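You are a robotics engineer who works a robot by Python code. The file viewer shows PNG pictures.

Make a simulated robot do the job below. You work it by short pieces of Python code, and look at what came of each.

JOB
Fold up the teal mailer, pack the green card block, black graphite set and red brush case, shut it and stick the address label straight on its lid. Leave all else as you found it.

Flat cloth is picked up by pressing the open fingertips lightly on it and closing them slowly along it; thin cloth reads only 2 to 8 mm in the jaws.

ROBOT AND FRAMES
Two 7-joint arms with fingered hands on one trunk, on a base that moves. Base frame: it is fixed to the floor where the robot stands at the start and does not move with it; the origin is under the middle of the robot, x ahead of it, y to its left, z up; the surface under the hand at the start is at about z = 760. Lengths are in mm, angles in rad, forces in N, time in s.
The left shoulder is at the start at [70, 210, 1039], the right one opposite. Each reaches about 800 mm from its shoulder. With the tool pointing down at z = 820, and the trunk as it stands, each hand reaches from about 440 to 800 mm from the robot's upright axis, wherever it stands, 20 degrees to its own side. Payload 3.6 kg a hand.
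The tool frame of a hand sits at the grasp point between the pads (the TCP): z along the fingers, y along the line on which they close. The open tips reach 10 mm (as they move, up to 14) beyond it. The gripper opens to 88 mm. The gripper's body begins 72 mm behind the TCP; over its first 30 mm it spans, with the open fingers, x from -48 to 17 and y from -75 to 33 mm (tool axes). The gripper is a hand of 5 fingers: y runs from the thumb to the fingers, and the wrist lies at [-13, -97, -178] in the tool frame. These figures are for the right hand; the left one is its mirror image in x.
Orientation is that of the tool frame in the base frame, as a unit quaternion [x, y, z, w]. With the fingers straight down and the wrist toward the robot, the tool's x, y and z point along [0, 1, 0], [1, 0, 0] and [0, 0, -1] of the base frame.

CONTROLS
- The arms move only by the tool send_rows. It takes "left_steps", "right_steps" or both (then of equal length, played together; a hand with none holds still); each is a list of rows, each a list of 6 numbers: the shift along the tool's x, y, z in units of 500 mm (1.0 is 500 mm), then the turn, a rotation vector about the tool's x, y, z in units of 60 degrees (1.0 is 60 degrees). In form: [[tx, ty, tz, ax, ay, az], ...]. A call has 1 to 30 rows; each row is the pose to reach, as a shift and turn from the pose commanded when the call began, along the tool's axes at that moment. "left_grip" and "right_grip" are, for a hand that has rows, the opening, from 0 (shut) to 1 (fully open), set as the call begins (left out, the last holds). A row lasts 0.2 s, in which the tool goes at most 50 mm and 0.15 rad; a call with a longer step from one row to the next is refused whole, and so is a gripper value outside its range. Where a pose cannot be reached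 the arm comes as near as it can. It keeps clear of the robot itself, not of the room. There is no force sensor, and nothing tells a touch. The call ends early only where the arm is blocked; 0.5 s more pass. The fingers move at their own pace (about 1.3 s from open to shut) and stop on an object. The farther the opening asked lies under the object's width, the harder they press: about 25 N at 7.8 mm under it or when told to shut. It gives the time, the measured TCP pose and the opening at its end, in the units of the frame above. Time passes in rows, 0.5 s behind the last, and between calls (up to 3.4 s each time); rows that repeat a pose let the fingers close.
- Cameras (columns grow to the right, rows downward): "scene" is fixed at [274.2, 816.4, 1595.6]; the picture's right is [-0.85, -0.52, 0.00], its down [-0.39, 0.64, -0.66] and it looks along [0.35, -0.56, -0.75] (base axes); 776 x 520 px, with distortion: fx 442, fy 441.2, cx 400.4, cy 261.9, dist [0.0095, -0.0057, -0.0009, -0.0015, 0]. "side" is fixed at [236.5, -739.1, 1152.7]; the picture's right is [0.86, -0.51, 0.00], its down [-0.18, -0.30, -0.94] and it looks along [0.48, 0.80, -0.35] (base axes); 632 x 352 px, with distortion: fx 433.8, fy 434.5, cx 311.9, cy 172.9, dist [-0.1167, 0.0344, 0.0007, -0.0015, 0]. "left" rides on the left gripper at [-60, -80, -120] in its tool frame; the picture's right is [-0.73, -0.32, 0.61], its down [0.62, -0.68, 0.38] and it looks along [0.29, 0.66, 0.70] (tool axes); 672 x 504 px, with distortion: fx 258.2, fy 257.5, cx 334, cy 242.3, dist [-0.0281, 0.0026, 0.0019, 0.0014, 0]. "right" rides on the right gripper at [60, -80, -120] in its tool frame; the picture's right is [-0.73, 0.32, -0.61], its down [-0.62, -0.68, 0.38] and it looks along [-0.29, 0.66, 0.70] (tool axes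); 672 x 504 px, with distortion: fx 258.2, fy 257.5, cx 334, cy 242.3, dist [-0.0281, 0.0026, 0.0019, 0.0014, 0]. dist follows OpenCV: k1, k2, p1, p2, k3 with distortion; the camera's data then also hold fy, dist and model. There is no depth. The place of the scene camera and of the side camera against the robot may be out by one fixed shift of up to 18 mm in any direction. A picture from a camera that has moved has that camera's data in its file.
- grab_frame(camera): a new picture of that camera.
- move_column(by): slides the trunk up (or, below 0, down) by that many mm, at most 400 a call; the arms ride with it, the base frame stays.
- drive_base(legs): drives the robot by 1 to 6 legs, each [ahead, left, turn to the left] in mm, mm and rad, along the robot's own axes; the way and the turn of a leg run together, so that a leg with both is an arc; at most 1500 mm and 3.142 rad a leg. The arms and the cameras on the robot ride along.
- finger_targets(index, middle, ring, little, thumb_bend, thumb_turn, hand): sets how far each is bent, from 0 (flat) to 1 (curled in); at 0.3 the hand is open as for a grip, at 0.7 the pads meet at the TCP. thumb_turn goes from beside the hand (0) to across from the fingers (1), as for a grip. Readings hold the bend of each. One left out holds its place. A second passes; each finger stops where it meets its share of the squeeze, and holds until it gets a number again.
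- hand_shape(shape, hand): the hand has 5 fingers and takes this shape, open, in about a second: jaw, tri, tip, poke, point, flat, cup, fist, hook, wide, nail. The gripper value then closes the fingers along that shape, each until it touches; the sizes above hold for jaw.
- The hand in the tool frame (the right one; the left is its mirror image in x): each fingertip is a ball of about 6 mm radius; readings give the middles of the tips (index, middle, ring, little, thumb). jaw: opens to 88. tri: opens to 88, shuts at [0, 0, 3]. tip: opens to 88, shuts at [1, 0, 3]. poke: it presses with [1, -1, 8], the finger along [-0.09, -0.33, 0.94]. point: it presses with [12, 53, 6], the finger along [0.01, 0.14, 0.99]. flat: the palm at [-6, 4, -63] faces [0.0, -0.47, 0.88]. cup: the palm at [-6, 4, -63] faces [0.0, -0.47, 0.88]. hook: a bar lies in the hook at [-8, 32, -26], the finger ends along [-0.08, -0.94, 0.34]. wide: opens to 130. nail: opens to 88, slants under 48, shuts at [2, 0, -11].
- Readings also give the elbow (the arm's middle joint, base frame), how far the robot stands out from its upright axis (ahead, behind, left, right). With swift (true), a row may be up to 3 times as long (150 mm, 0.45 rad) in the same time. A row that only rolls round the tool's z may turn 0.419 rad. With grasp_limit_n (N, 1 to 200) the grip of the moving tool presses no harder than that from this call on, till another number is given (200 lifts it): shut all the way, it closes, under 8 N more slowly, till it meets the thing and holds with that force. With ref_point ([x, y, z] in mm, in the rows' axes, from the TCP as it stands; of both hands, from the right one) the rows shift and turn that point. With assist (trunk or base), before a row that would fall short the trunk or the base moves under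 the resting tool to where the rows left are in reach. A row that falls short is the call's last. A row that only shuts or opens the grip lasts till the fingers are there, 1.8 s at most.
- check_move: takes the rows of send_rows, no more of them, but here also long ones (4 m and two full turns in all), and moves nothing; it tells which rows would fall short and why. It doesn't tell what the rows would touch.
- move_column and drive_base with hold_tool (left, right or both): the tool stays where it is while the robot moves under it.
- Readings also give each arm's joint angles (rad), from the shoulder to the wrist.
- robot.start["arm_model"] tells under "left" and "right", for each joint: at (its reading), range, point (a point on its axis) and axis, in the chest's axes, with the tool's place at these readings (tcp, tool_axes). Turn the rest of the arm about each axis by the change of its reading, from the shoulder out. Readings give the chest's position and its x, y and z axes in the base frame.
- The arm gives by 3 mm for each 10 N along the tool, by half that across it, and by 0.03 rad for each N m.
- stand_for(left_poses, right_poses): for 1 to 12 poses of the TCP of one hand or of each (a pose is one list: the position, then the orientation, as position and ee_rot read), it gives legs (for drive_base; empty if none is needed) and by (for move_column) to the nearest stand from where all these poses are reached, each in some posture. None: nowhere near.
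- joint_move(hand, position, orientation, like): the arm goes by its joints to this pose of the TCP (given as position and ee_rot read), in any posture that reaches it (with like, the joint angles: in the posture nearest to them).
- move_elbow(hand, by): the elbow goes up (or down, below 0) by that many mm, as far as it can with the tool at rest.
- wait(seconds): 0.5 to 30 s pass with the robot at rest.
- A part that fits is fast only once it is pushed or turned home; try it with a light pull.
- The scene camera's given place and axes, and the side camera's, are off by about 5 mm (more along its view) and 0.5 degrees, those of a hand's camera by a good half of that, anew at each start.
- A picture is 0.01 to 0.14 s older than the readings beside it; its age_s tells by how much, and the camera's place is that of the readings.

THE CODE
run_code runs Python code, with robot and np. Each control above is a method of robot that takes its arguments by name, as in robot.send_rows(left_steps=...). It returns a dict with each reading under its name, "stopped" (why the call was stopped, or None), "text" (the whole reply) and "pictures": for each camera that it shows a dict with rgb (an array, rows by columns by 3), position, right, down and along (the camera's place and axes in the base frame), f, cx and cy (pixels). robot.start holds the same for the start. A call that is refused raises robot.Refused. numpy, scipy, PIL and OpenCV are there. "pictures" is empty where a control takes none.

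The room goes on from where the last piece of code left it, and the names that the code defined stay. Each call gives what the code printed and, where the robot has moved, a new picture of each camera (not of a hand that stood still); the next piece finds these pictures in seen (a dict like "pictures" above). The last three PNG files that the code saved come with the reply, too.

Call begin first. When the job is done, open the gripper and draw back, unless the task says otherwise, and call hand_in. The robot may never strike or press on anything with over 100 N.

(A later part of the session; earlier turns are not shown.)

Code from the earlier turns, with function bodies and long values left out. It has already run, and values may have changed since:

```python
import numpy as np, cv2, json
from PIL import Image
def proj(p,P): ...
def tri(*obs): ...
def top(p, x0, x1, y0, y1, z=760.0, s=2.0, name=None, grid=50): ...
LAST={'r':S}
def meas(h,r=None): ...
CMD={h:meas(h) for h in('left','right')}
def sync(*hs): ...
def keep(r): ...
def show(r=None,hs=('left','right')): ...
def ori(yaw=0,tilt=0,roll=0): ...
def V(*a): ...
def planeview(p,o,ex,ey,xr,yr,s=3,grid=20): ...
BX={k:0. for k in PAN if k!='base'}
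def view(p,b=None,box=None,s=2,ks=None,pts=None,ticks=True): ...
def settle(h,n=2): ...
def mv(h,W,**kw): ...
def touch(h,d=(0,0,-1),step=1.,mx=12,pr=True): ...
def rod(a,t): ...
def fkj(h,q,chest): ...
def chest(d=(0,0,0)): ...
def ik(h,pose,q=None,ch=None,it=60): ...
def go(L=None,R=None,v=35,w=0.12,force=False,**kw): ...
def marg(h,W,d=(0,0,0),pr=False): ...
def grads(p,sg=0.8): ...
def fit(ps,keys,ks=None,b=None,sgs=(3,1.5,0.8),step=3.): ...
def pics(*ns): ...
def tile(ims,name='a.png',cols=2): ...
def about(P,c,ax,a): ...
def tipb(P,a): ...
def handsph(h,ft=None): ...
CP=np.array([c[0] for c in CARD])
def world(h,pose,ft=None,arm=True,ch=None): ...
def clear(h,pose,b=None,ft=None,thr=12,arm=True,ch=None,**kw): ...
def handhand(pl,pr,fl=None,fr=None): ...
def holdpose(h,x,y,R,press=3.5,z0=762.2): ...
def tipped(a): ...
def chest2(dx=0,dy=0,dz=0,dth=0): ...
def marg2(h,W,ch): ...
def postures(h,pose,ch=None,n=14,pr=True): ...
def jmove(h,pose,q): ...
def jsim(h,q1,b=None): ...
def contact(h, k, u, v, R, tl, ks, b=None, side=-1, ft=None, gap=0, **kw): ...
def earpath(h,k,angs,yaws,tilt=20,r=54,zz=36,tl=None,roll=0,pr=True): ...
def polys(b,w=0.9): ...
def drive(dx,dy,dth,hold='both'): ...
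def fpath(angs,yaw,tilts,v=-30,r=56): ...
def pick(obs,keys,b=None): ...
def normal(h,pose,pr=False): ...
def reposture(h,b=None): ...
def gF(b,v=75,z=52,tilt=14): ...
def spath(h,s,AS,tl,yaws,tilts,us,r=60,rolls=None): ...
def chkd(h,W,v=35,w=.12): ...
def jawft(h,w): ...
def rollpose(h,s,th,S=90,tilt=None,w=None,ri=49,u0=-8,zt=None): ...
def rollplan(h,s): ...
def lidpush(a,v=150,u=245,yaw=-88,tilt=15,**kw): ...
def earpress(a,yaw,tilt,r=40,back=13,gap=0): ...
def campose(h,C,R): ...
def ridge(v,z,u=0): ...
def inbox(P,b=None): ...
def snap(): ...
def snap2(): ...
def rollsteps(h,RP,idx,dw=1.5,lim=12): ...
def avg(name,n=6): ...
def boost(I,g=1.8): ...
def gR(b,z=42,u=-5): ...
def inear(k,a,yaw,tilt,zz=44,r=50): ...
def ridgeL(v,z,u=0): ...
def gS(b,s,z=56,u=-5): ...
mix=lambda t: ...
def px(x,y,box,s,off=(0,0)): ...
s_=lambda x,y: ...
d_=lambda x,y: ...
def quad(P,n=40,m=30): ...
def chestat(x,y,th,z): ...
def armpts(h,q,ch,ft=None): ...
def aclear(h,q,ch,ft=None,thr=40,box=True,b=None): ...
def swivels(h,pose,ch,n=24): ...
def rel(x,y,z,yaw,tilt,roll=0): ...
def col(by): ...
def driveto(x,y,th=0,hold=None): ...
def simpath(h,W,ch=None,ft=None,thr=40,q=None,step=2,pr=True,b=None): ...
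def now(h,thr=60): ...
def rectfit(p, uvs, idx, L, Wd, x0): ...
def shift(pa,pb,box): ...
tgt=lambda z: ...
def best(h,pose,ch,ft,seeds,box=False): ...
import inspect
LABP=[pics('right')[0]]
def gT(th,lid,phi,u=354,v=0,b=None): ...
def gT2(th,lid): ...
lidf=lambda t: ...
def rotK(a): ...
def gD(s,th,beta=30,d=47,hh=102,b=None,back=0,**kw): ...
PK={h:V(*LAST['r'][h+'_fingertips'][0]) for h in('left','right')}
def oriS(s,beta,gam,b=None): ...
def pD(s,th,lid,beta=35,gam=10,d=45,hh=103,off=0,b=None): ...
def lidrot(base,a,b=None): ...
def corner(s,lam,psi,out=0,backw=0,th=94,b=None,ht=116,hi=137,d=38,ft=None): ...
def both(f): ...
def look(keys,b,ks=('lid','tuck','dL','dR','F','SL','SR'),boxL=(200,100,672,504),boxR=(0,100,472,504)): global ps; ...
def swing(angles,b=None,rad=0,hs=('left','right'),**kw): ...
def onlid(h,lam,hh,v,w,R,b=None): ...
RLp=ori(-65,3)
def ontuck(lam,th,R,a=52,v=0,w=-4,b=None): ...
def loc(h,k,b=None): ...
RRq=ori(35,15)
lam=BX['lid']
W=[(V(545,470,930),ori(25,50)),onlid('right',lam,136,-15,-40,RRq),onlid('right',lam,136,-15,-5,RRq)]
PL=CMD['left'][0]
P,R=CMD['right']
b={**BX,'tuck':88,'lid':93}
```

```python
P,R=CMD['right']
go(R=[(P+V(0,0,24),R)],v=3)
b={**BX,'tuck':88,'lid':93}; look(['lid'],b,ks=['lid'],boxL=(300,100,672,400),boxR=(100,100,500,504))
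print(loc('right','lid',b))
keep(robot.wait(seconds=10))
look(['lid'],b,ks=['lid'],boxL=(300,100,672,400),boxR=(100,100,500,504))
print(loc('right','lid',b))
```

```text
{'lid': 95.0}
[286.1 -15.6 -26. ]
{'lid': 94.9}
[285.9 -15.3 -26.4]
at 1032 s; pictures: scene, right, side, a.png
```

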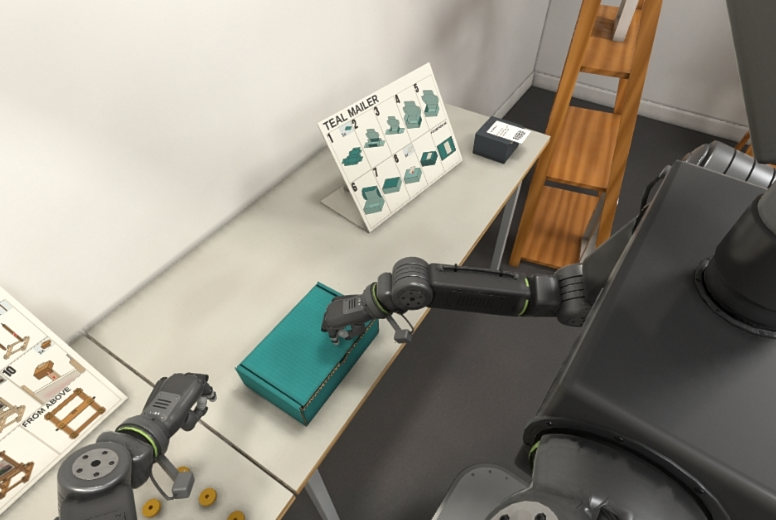

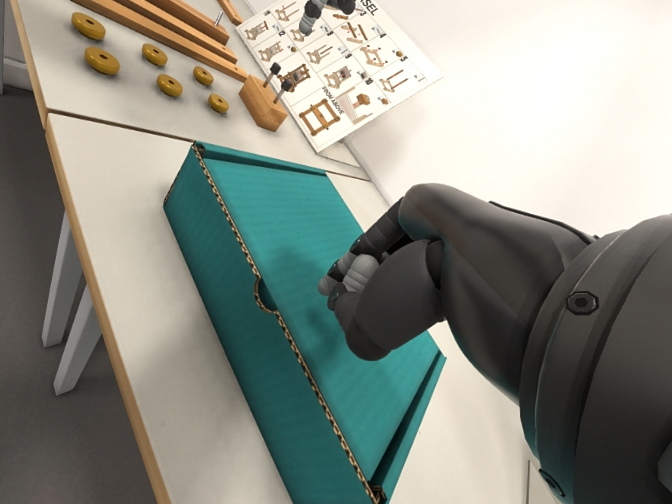

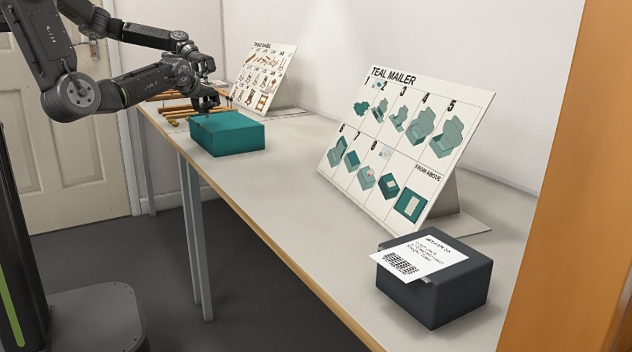

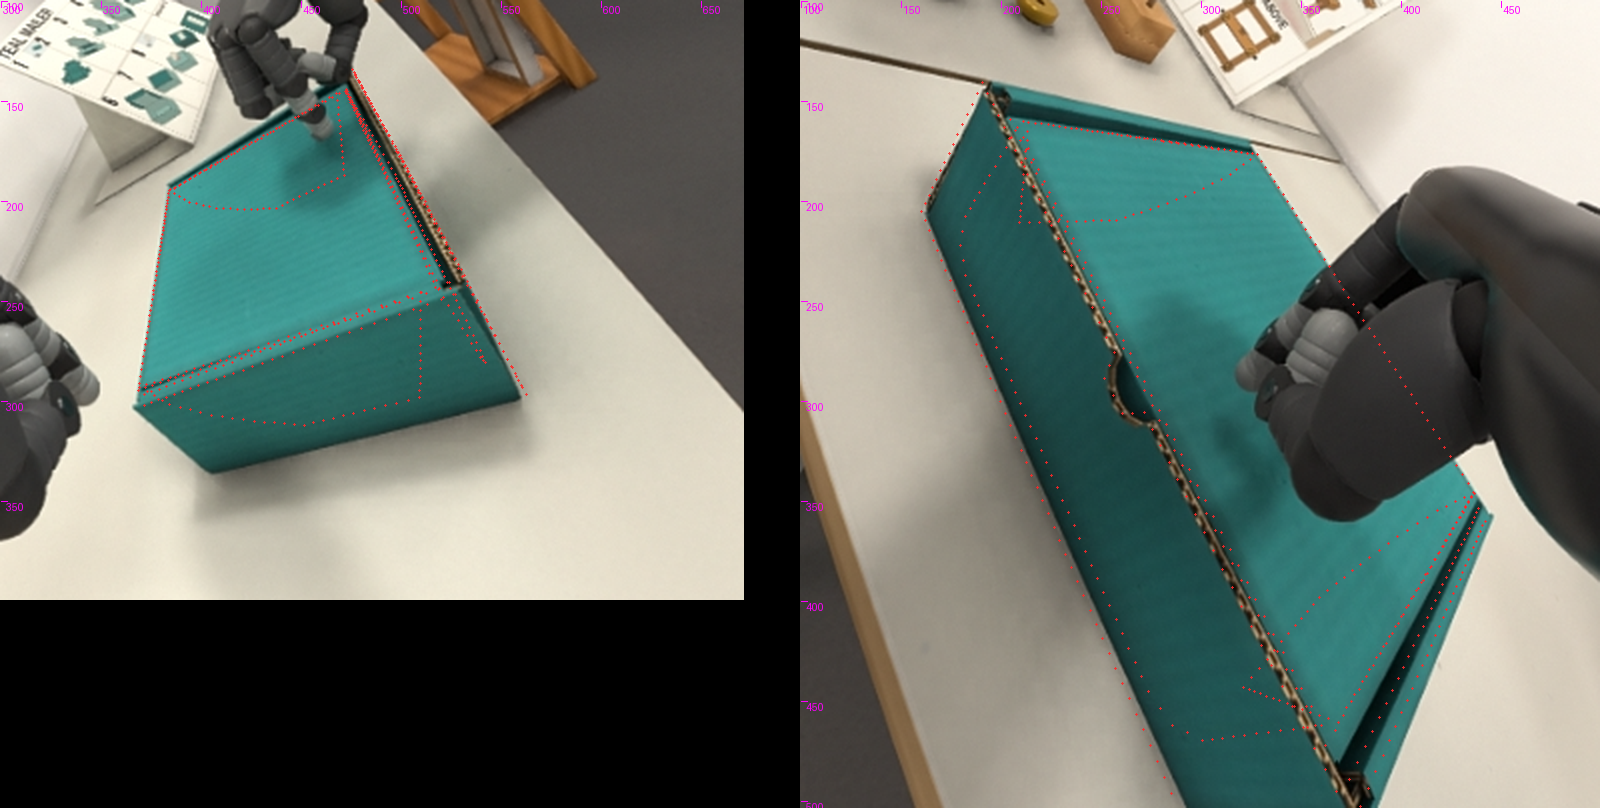

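```python
BX.update(lid=95,tuck=86,x=660,y=522.3,yaw=-0.5)
go(L=[(V(650,760,1080),ori(-35,30))],R=[(V(620,450,960),ori(15,10))],v=18,w=.08)
keep(robot.hand_shape(shape='jaw',hand='left')); keep(robot.hand_shape(shape='jaw',hand='right'))
go(L=[CMD['left']]*3,R=[CMD['right']]*3,lg=.6,rg=.6); show()
ps=pics('right','side','scene','left')
top(ps[0],560,770,380,660,z=835,s=4,name='b.png',grid=20)
tile([view(ps[1],None,(360,215,510,340),7),view(ps[2],None,(460,100,550,170),9)])
view(LABP[0],None,(340,340,500,504),6).save('c.png')
```

```text
left [ 649.7  759.4 1078.6] err [-0.3 -0.6 -1.4] [-0.2  0.3 -0.3] w 52.5 q [ 0.76  1.4  -1.02  2.12  0.83 -0.3   0.55] elb [ 288. 1048. 1236.]
right [619.7 449.8 958.2] err [-0.3 -0.2 -1.8] [-0.1 -0.2  0. ] w 52.9 q [ 0.24  0.21 -0.47  2.01  0.13 -1.3   0.24] elb [264. 281. 991.]
t 1038.5 stopped None base [115.1, 552.2, -0.072] chest [121.4, 551.7, 1279.9]
at 1039 s; pictures: scene, right, left, side, b.png, c.png
```

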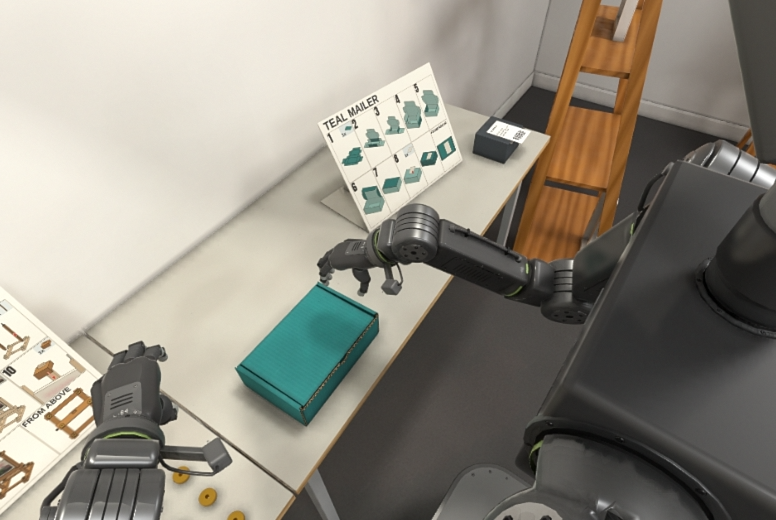

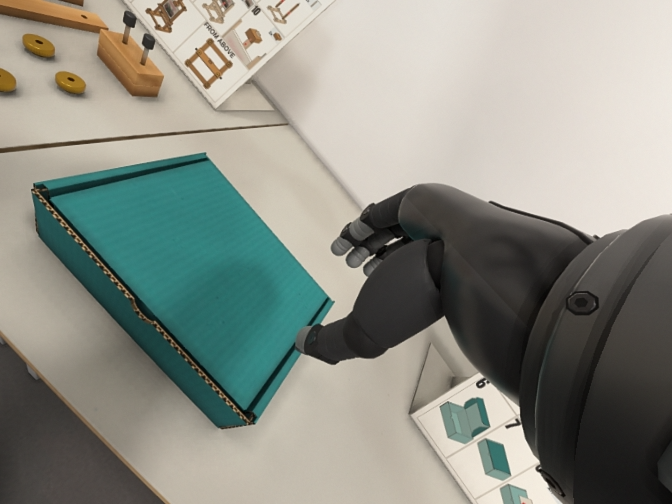

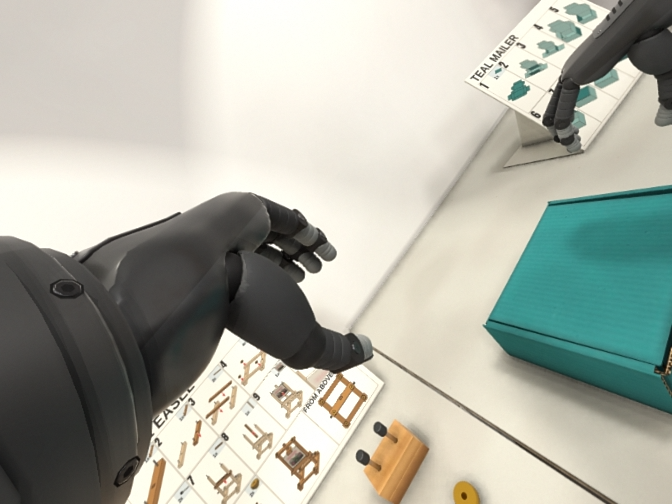

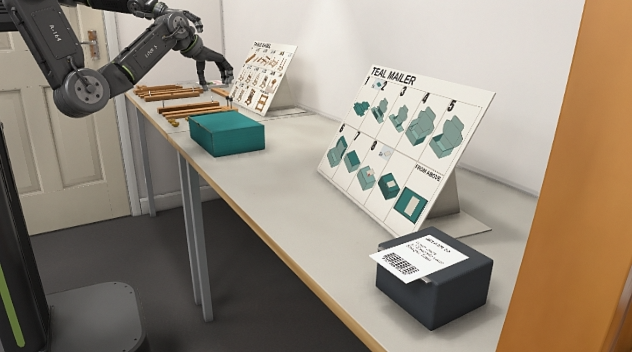

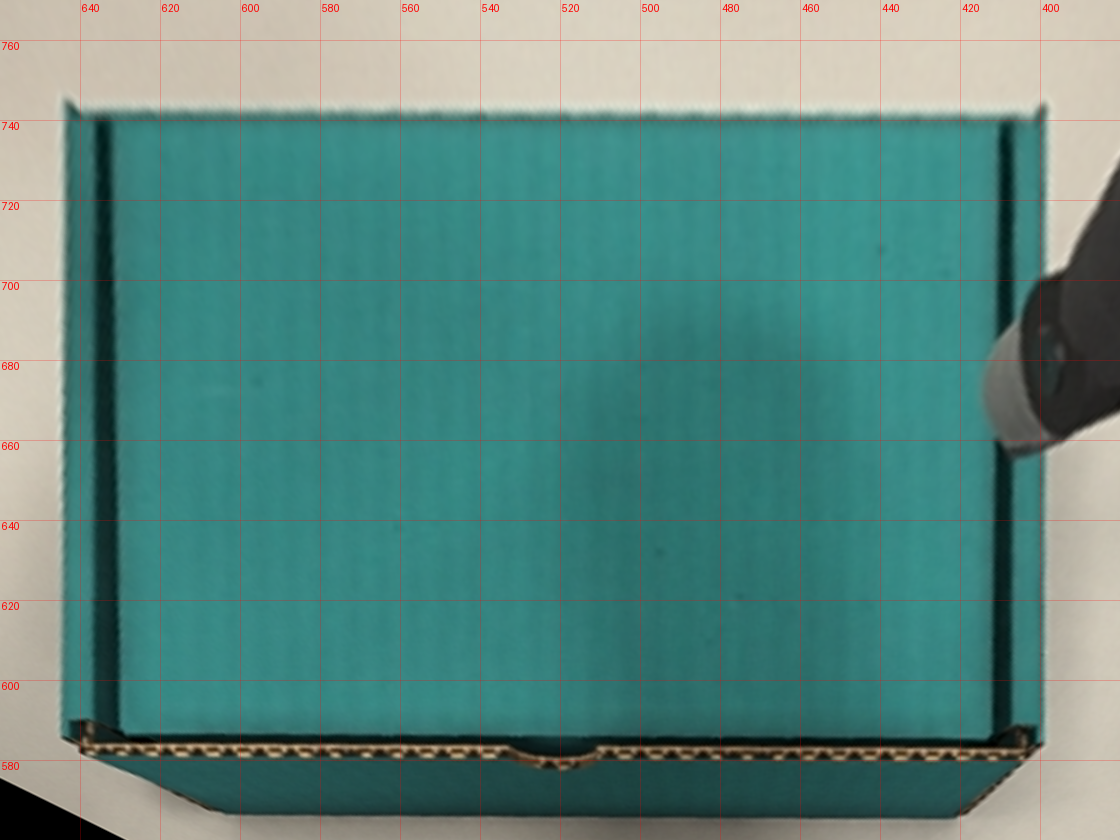

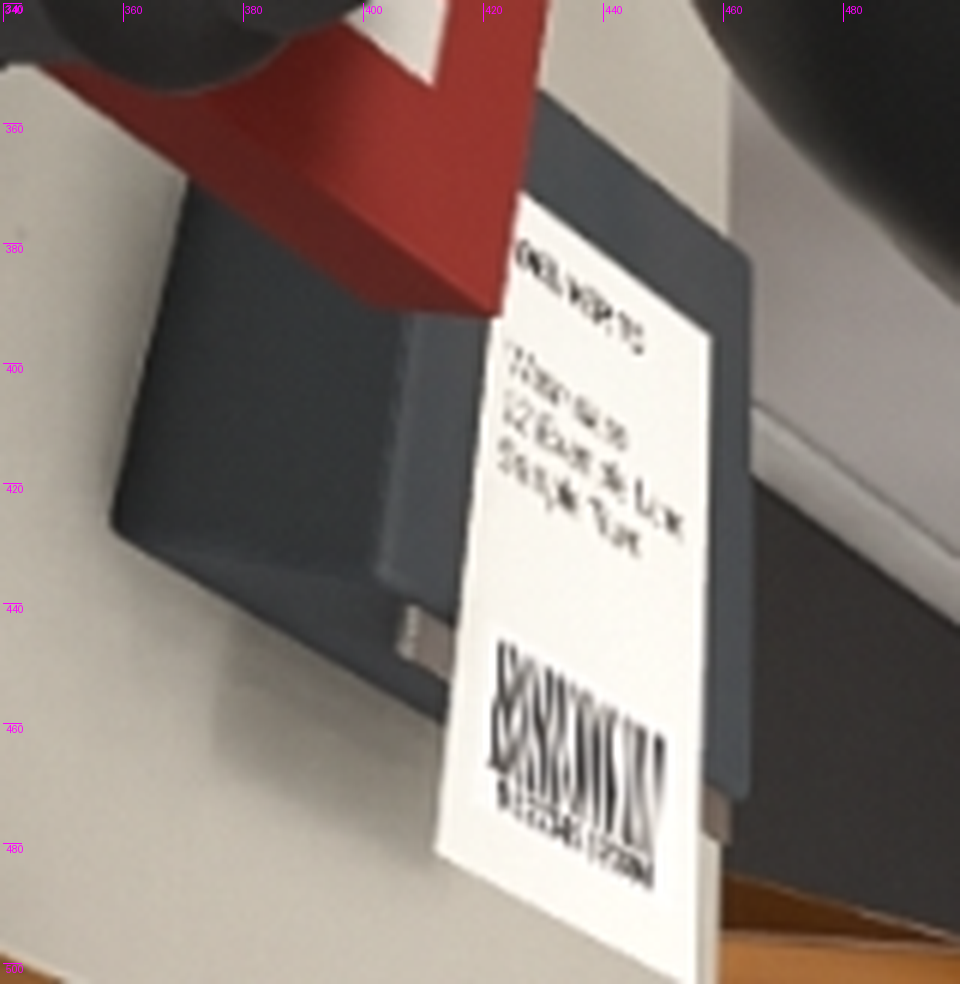

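```python
tile([view(ps[1],None,(360,215,510,340),6),view(ps[2],None,(460,100,550,170),9)])
for a,c in [((369.5,256),(517,142)),((406.5,283),(531,131)),((468,257.5),(498,121)),((430,235),(488,131))]:
    print(tri((ps[1],a),(ps[2],c)))
```

```text
(array([ 567.77243567, -331.23015282,  832.45748297]), [4.1, 4.1])
(array([ 557.82412332, -411.92974438,  834.74669533]), [1.2, 1.2])
(array([ 668.37859796, -413.56945011,  834.88852069]), [2.8, 2.8])
(array([ 669.7205813 , -340.38218964,  836.51331332]), [1.5, 1.5])
at 1039 s; pictures: a.png
```

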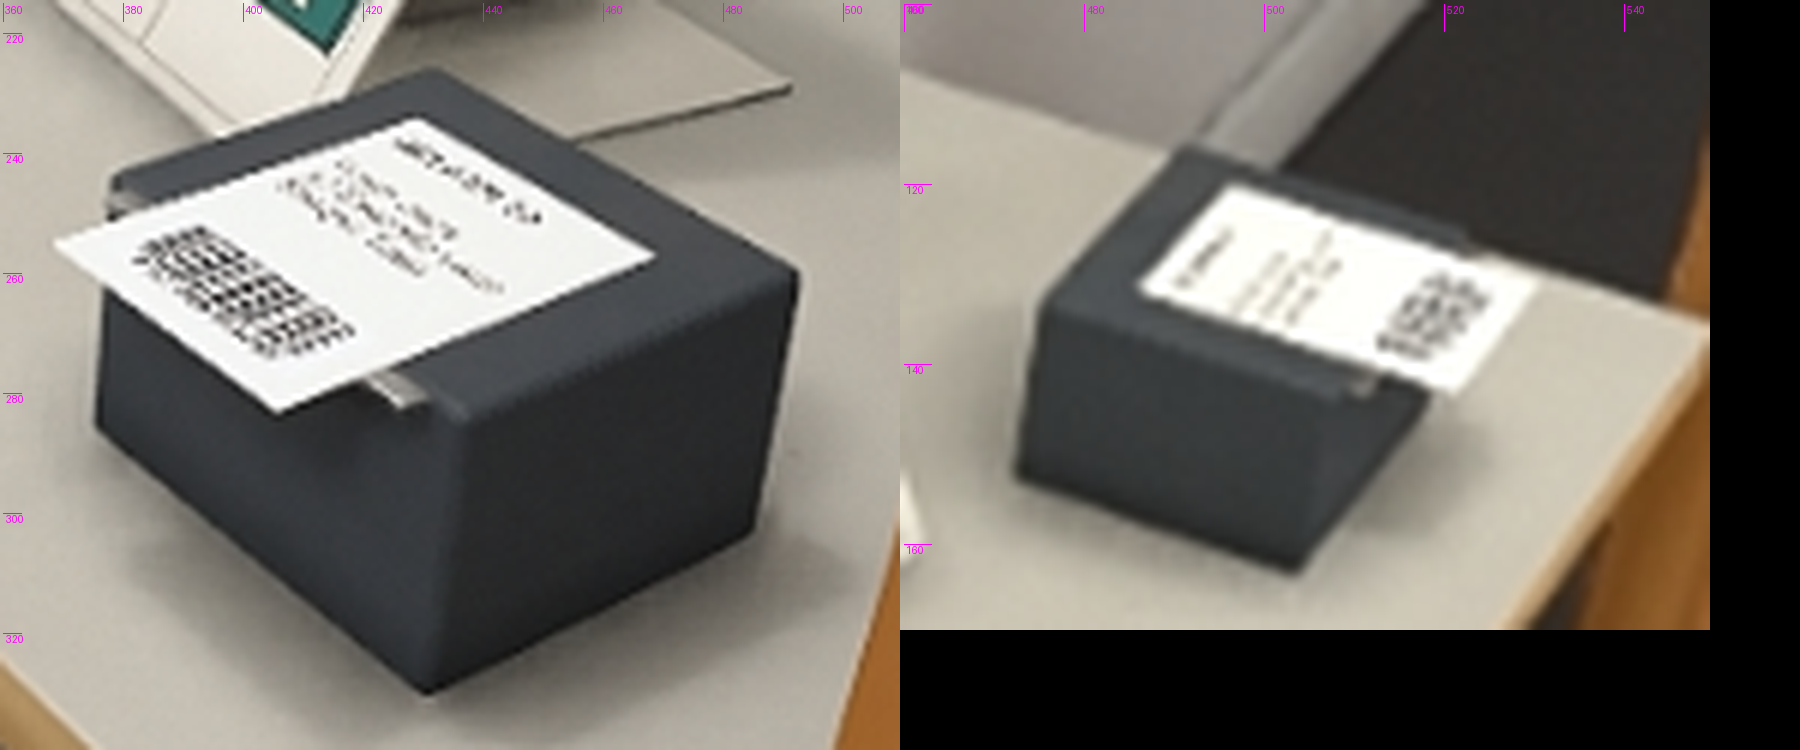

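```python
driveto(30,-100,0); show()
W=[(V(580,-300,980),ori(0,15)),(V(590,-440,950),ori(0,15))]
simpath('right',W); print(chkd('right',W))
go(R=W[:1],v=20); LABP=[pics('right')[0]]; show()
go(R=W[1:],v=20); LABP.append(pics('right')[0]); show()
top(LABP[0],540,710,-450,-290,z=835,s=6,name='b.png',grid=20); top(LABP[1],540,710,-450,-290,z=835,s=6,name='c.png',grid=20)
```

```text
drive [30.7, -93.0, -0.016] None {'left': array([-100., -613.,   -1.]), 'right': array([ -82., -613.,   -3.])}
stands out: [564.0, 267.0, 581.0, 324.0]
left [ 549.8  147.2 1078.9] err [0. 0. 0.] [0. 0. 0.] w 52.5 q [ 0.76  1.4  -1.02  2.12  0.83 -0.3   0.55] elb [ 173.  414. 1236.]
right [ 538.5 -163.3  957.4] err [0. 0. 0.] [0. 0. 0.] w 52.9 q [ 0.24  0.21 -0.47  2.    0.13 -1.31  0.24] elb [ 194. -356.  990.]
t 1042.3 stopped None base [30.7, -93.0, -0.016] chest [34.4, -89.4, 1280.9]
min margin 0.17 {} end q [ 0.5   1.1  -0.8   1.76  0.47 -0.68  0.85] elb [ 187. -567. 1154.]
every row is in reach
left [ 548.2  145.2 1077.7] err [-1.6 -2.  -1.2] [ 0.2  0.1 -0.1] w 52.5 q [ 0.76  1.4  -1.01  2.12  0.82 -0.3   0.56] elb [ 173.  414. 1236.]
right [ 579.  -302.6  980.3] err [-1.  -2.6  0.3] [ 0.2 -0.1  0. ] w 52.9 q [ 0.21  0.33 -0.21  2.    0.13 -1.24  0.32] elb [ 186. -395. 1000.]
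t 1044.5 stopped None base [30.6, -93.0, -0.016] chest [32.2, -90.9, 1280.1]
left [ 548.4  144.9 1077.7] err [-1.4 -2.3 -1.2] [ 0.2  0.1 -0.1] w 52.5 q [ 0.76  1.4  -1.02  2.12  0.82 -0.3   0.56] elb [ 173.  414. 1236.]
right [ 588.6 -443.6  951.8] err [-1.4 -3.6  1.8] [ 0.2 -0.1 -0.1] w 52.9 q [ 0.15  0.57 -0.    1.77  0.5  -0.99  0.12] elb [ 165. -470. 1030.]
t 1046.7 stopped None base [30.6, -93.0, -0.016] chest [32.2, -91.2, 1280.1]
at 1047 s; pictures: scene, right, left, side, b.png, c.png
```

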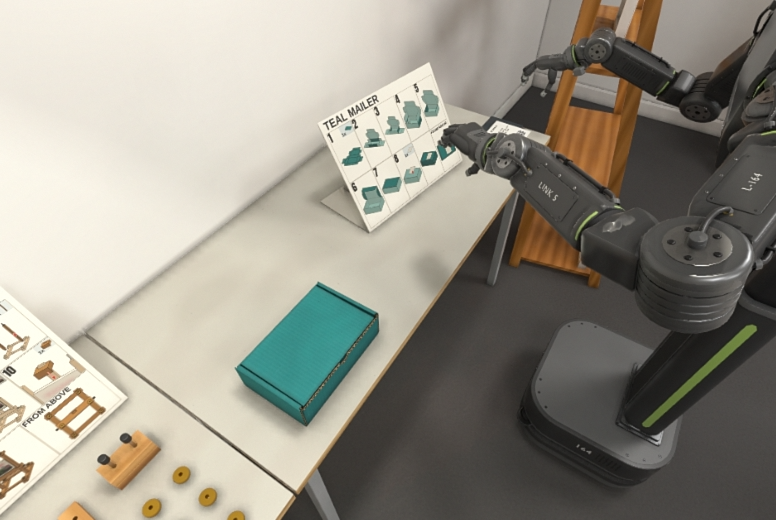

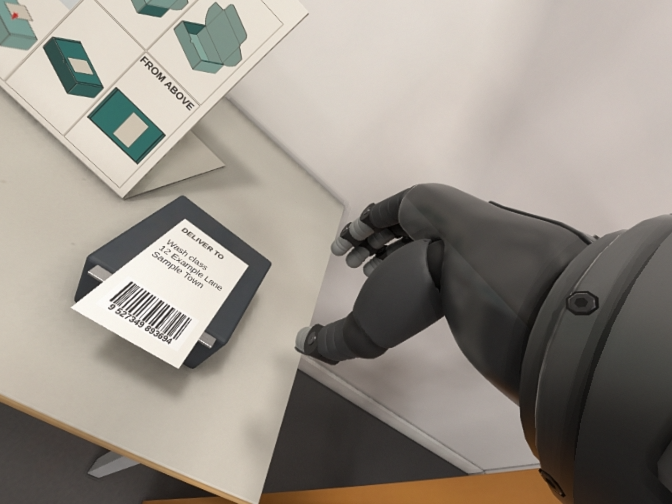

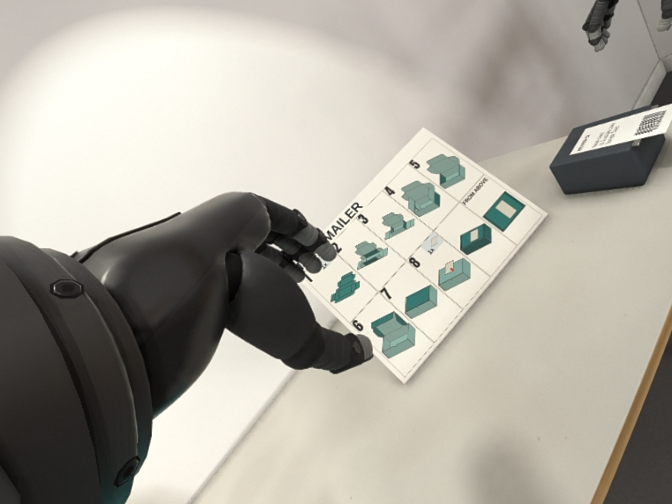

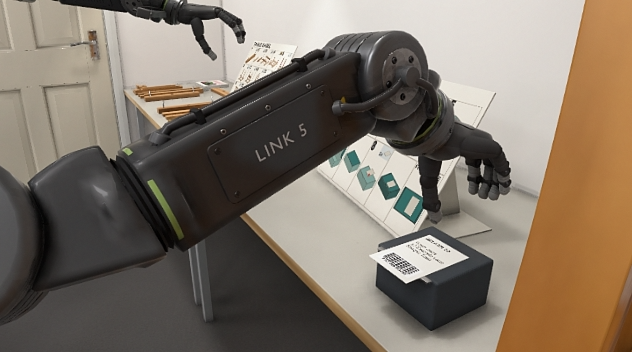

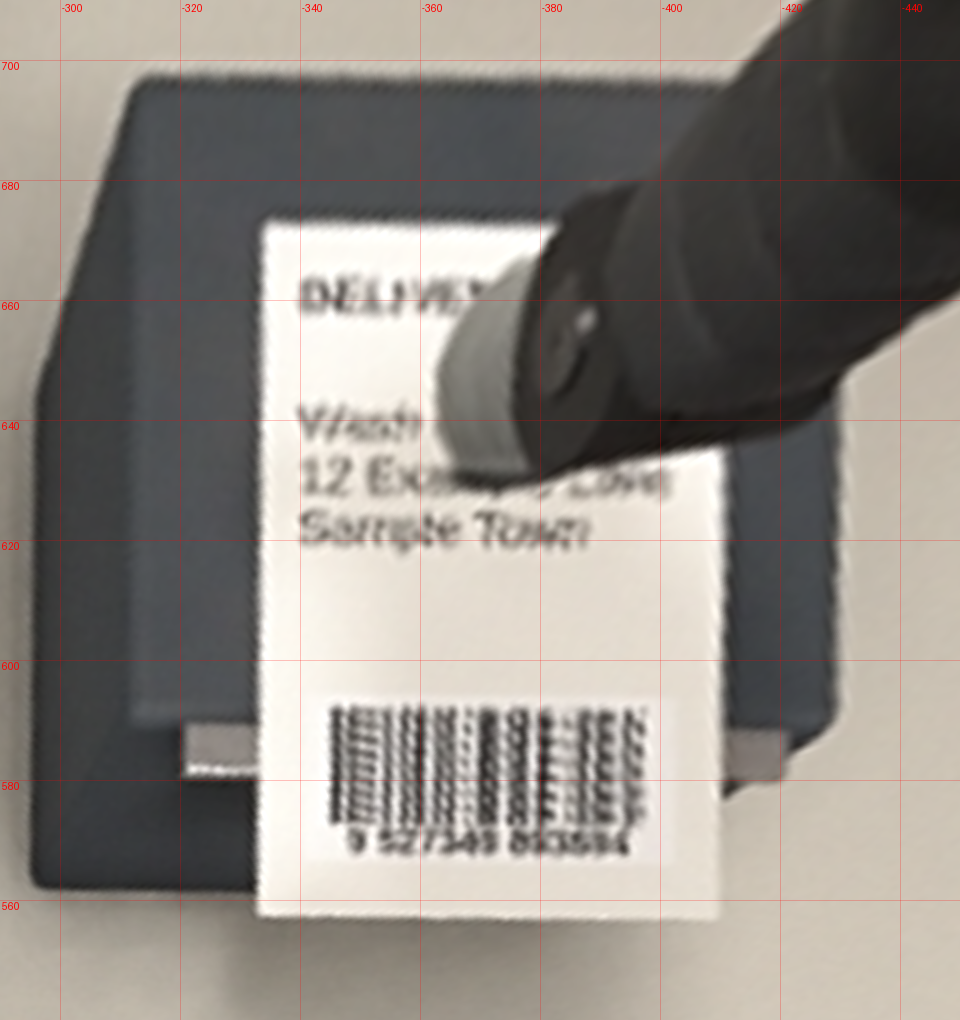

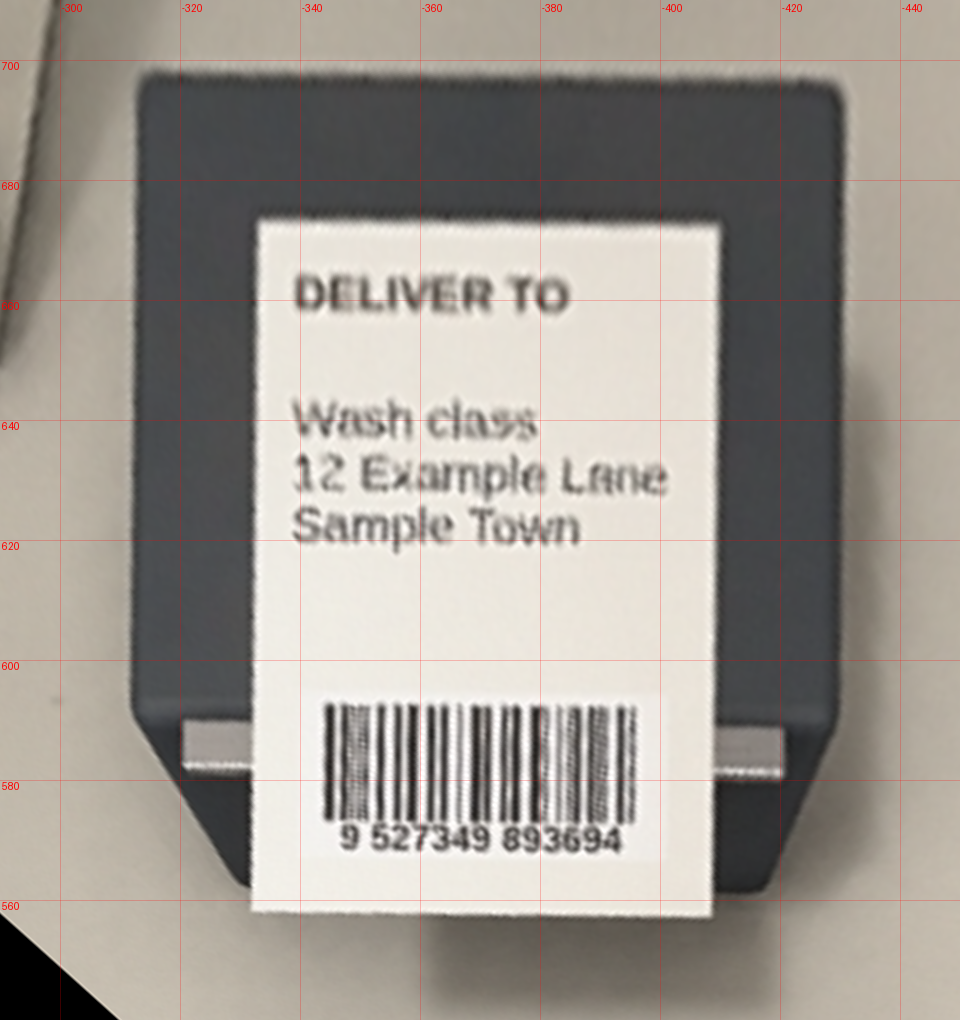

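```python
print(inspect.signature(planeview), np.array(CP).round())
p=avg('right',4)
C=np.array(CP,float); TL,TR,BR,BL=C
ex=(TR-TL)/np.linalg.norm(TR-TL); ey=BL-TL; ey-=ex*(ey@ex); ey/=np.linalg.norm(ey)
s=7; xs=np.arange(170*s,430*s)/s; ys=np.arange(165*s,300*s)/s
X,Y=np.meshgrid(xs,ys); uv=proj(p,TL+X[...,None]*ex+Y[...,None]*ey).astype(np.float32)
Image.fromarray(cv2.remap(p['rgb'],uv[...,0],uv[...,1],cv2.INTER_CUBIC)).save('a.png')
```

```text
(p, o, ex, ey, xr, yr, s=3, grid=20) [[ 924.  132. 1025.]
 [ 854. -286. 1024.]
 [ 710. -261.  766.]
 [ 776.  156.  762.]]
at 1047 s; pictures: a.png
```

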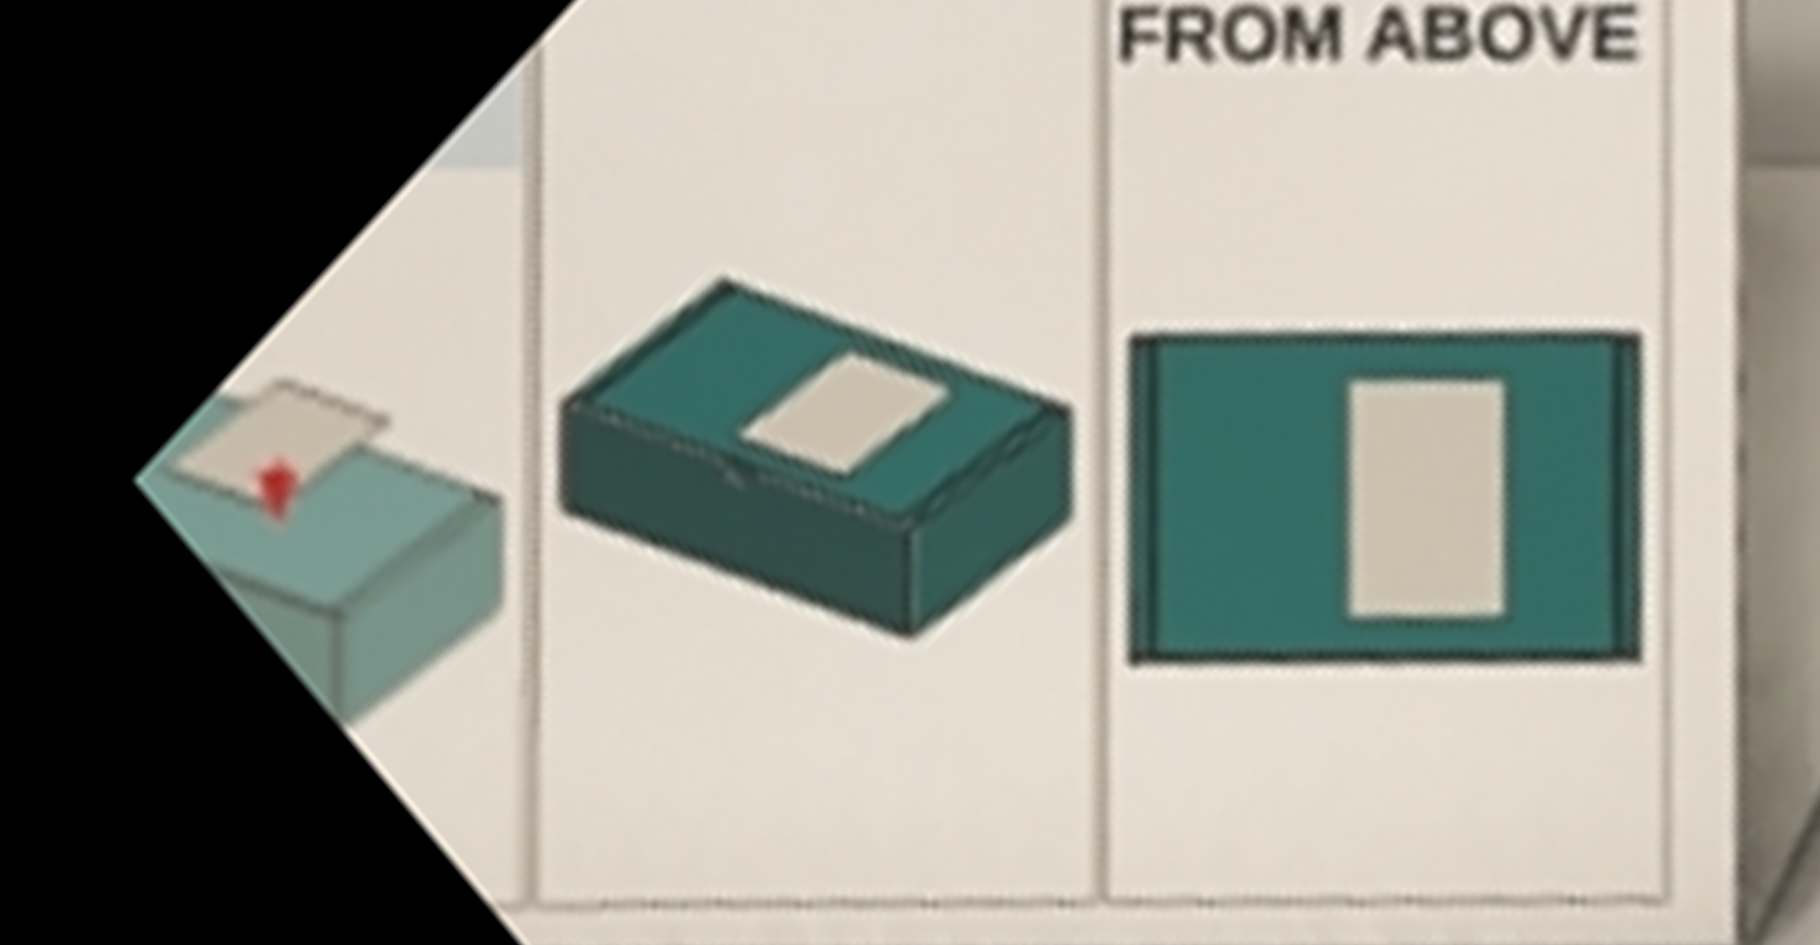

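```python
c0=[(p,uv) for p,uv in []]
for a,bb in [((557.5,-333),(558.2,-332)),((557,-410),(557.2,-408.8)),((673.2,-333.8),(673.3,-333))]:
    print(tri((LABP[0],proj(LABP[0],V(*a,835))),(LABP[1],proj(LABP[1],V(*bb,835)))))
GL=(V(566,-371,837),ori(-.6,90))
for cz in (1280,1200,1130,1060):
    ch=chestat(30.6,-93,-0.9,cz); q=np.array(LAST['r']['right_joint angles']); r=[]; el=[]
    for P in [(V(560,-400,950),ori(0,30)),(V(520,-371,900),ori(0,60)),(V(520,-371,838),GL[1]),GL,(V(500,-371,900),ori(0,85))]:
        m,q,ps_=ik('right',P,q,ch,it=70); r.append(round(float(m),2)); el.append(ps_[3].round().tolist())
    print(cz,r,q.round(2),el[3],el[4])
for (x,y,cz) in((60,580,1200),(60,580,1130),(100,600,1130),(30,600,1130)):
    ch=chestat(x,y,0,cz); r=[]
    for P in [(V(616,502,863),ori(0,74)),(V(560,502,880),ori(0,74))]:
        m,q,ps_=ik('right',P,q,ch,it=70); r.append(round(float(m),2))
    mL,qL,_=ik('left',(V(708,502,845),ori(-65,5)),[1.02,.37,-1.42,1.05,1.53,-.64,-.6],ch,it=70)
    print(x,y,cz,r,q.round(2),ps_[3].round(),round(mL,2),qL.round(2))
for al in (10,13,16,19):
    P=(V(719.7-107*np.cos(np.radians(al)),502,836+107*np.sin(np.radians(al))),ori(0,90-al))
    print(al,P[0].round(),clear('right',P,ft=jawft('right',0),thr=15,arm=False))
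```

```text
(array([ 557.21704089, -332.41946849,  836.65251793]), [0.3, 0.3])
(array([ 556.28766632, -408.51260036,  837.15046514]), [0.1, 0.1])
(array([ 672.04737955, -333.3058536 ,  836.31405322]), [0.0, 0.0])
1280 [0.57, 0.6, -0.18, -1.0, 0.37] [-0.18  0.21 -0.05  1.26  0.19  1.04  0.04] [256.0, -343.0, 1021.0] [70.0, -368.0, 980.0]
1200 [0.4, 0.54, 0.3, 0.28, 0.63] [-0.29  0.29 -0.04  1.66  0.33  0.78 -0.07] [145.0, -361.0, 902.0] [36.0, -390.0, 910.0]
1130 [0.3, 0.33, 0.53, 0.55, 0.59] [-0.34  0.3   0.02  1.93  0.4   0.55 -0.13] [110.0, -372.0, 830.0] [23.0, -395.0, 845.0]
1060 [0.27, 0.16, 0.46, 0.44, 0.36] [-0.3   0.77 -0.21  2.15 -1.83 -0.72  2.31] [128.0, -491.0, 818.0] [52.0, -512.0, 837.0]
60 580 1200 [0.54, 0.57] [-0.03  0.27 -0.71  1.64 -2.01 -0.85  2.1 ] [142. 307. 899.] 0.09 [ 1.22 -0.25 -1.28  0.12  1.83 -0.82 -1.11]
60 580 1130 [0.65, 0.61] [-0.04  0.28 -0.66  1.9  -1.8  -0.73  1.81] [138. 302. 830.] 0.4 [ 1.33 -0.   -1.48  0.64  1.79 -0.81 -0.69]
100 600 1130 [0.68, 0.49] [-0.19  0.34 -0.63  2.02 -1.85 -0.73  1.84] [137. 303. 836.] 0.5 [ 1.33  0.1  -1.55  0.97  1.63 -0.74 -0.38]
30 600 1130 [0.68, 0.67] [ 0.03  0.31 -0.63  1.84 -1.75 -0.7   1.86] [129. 312. 834.] -1.0 [ 1.34 -0.33 -1.19  0.01  1.75 -0.91 -1.07]
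10 [614. 502. 855.] {'thumb:F': -2, 'thumb:lid': 5, 'thumb:tuck': 5}
13 [615. 502. 860.] {'thumb:F': 5, 'thumb:lid': 12, 'thumb:tuck': 12}
16 [617. 502. 865.] {'thumb:F': 12}
19 [619. 502. 871.] {}
at 1047 s; pictures: none, as the robot has not moved
```

```python
W=[(V(540,-390,945),ori(0,55))]
simpath('right',W); go(R=W,v=18,w=.08)
r=keep(robot.move_column(by=-130.,hold_tool='right')); sync(); show()
RG=ori(-.5,90)
W=[(V(515,-371,880),ori(-.5,78)),(V(515,-370.6,838),RG)]
simpath('right',W); print(chkd('right',W+[(V(566,-370.6,837),RG)]))
go(R=W,v=14,w=.07,rg=.36); show()
```

```text
min margin 0.59 {} end q [-0.26  0.29  0.07  1.84  0.09  0.02  0.22] elb [  47. -393.  990.]
left [549.2 143.9 949.2] err [0. 0. 0.] [0. 0. 0.] w 52.5 q [ 0.75  1.4  -1.01  2.12  0.83 -0.3   0.55] elb [ 169.  414. 1105.]
right [ 539.5 -393.5  946.8] err [0. 0. 0.] [0. 0. 0.] w 52.9 q [-0.21  0.32  0.19  2.22  0.3  -0.42  0.09] elb [  65. -404.  861.]
t 1051.4 stopped None base [30.6, -93.0, -0.016] chest [31.1, -91.0, 1151.3]
min margin 0.37 {} end q [-0.19  0.25 -0.05  1.47  0.26  0.95 -0.02] elb [  67. -377.  854.]
every row is in reach
left [549.1 143.9 948.7] err [-0.1  0.  -0.5] [0.2 0.1 0. ] w 52.5 q [ 0.75  1.4  -1.01  2.12  0.83 -0.3   0.55] elb [ 169.  414. 1105.]
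right [ 514.7 -371.   835.5] err [-0.3 -0.4 -2.5] [-0.1  0.3  0.1] w 31.6 q [-0.2   0.2   0.01  1.47  0.18  0.94  0.04] elb [  66. -366.  850.]
t 1054.0 stopped None base [30.6, -93.0, -0.016] chest [31.0, -90.9, 1151.5]
at 1054 s; pictures: scene, right, left, side
```

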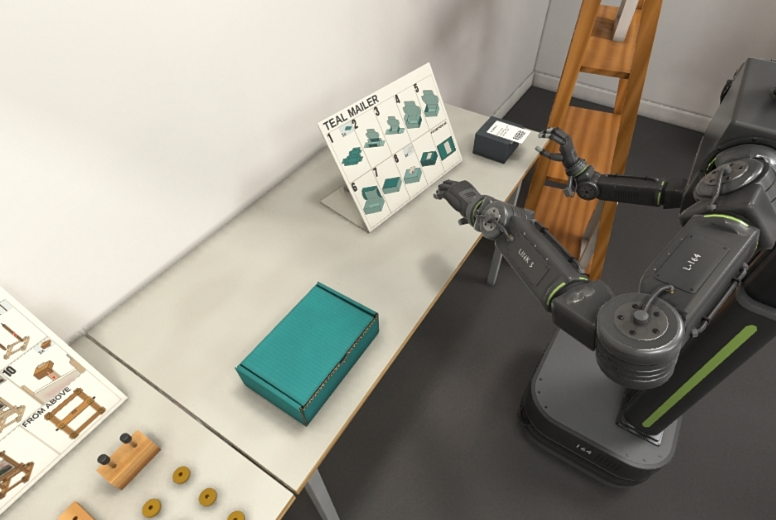

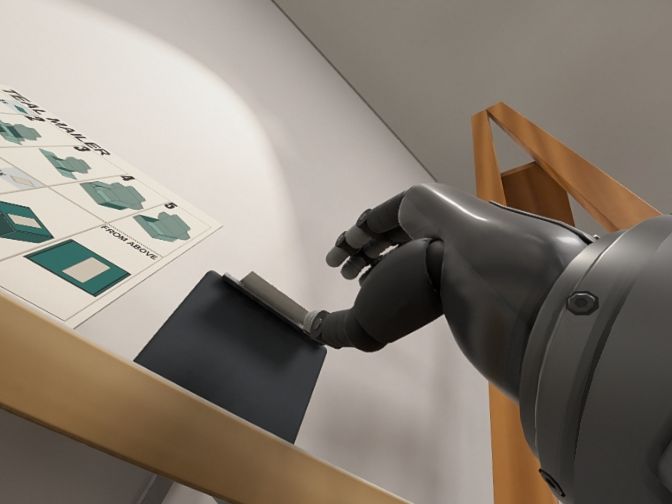

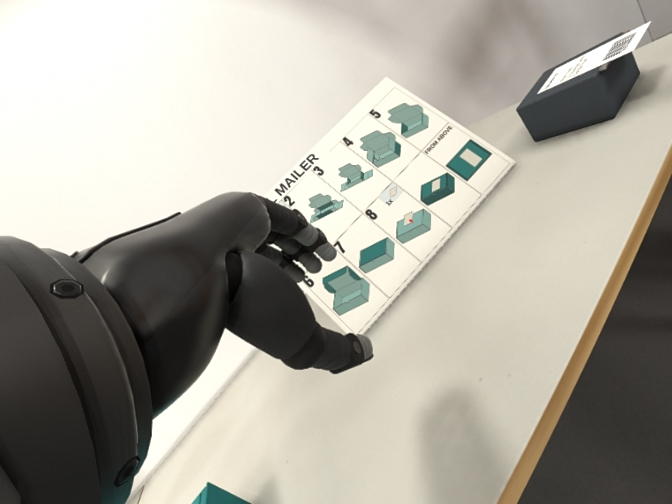

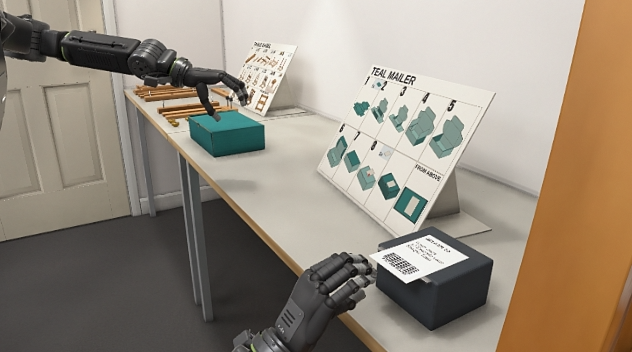

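```python
p=avg('right',3)
LC=np.array([(557.2,-332.4,836.7),(556.4,-409,836.7),(581.5,-332.6,836.7),(581,-320.5,834),(581,-420,834)])
view(p,None,(200,230,360,370),7,pts=LC).save('a.png')
print(clear('right',(V(566,-370.6,837),RG),ft=jawft('right',32),thr=40))
```

```text
{'thumb:table': 36}
at 1054 s; pictures: a.png
```

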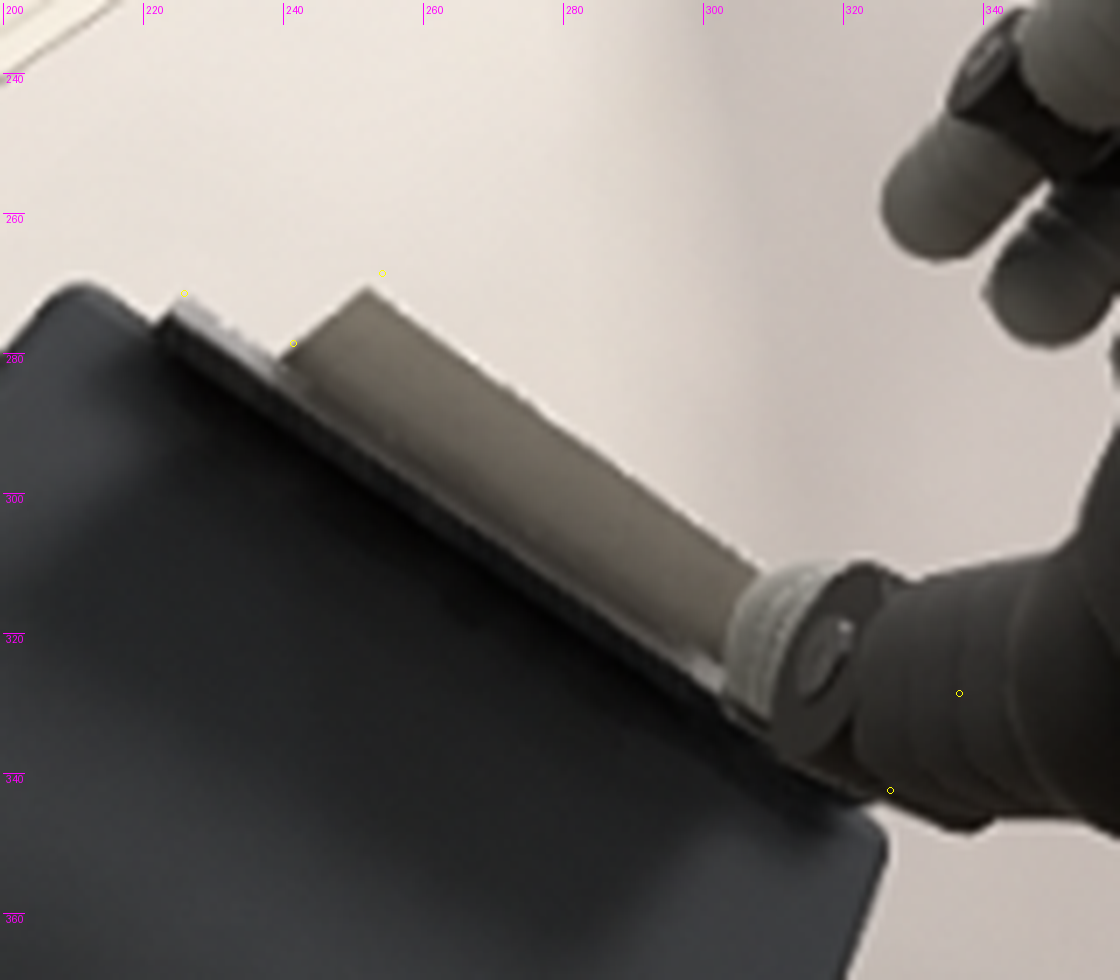

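```python
def trim(h,P,R,n=3,tol=.7,v=3):
    for i in range(n):
        e=P-meas(h)[0]
        if np.linalg.norm(e)<tol: break
        mv(h,[(CMD[h][0]+e,R)]*2,v=v)
    print(h,'trim',(meas(h)[0]-P).round(1))
go(R=[(V(566,-370.6,838),RG)],v=8)
trim('right',V(566.5,-370.6,836.3),RG); show()
ps=pics('right','side'); tile([view(ps[0],None,(220,200,420,380),4.5),view(ps[1],None,(320,215,480,340),6)])
```

```text
right trim [ 1.2 -0.8 -0.7]
left [548.7 145.9 948.1] err [-0.5  2.  -1.1] [0.2 0.1 0. ] w 52.5 q [ 0.75  1.4  -1.01  2.12  0.82 -0.3   0.55] elb [ 169.  414. 1105.]
right [ 567.7 -371.4  835.6] err [-0.2  1.  -2.5] [-0.1  0.3 -0.2] w 31.6 q [-0.03  0.23 -0.06  1.32  0.24  0.93  0.  ] elb [ 117. -372.  852.]
t 1057.4 stopped None base [30.6, -93.0, -0.016] chest [31.3, -90.9, 1151.6]
at 1057 s; pictures: scene, right, side, a.png
```

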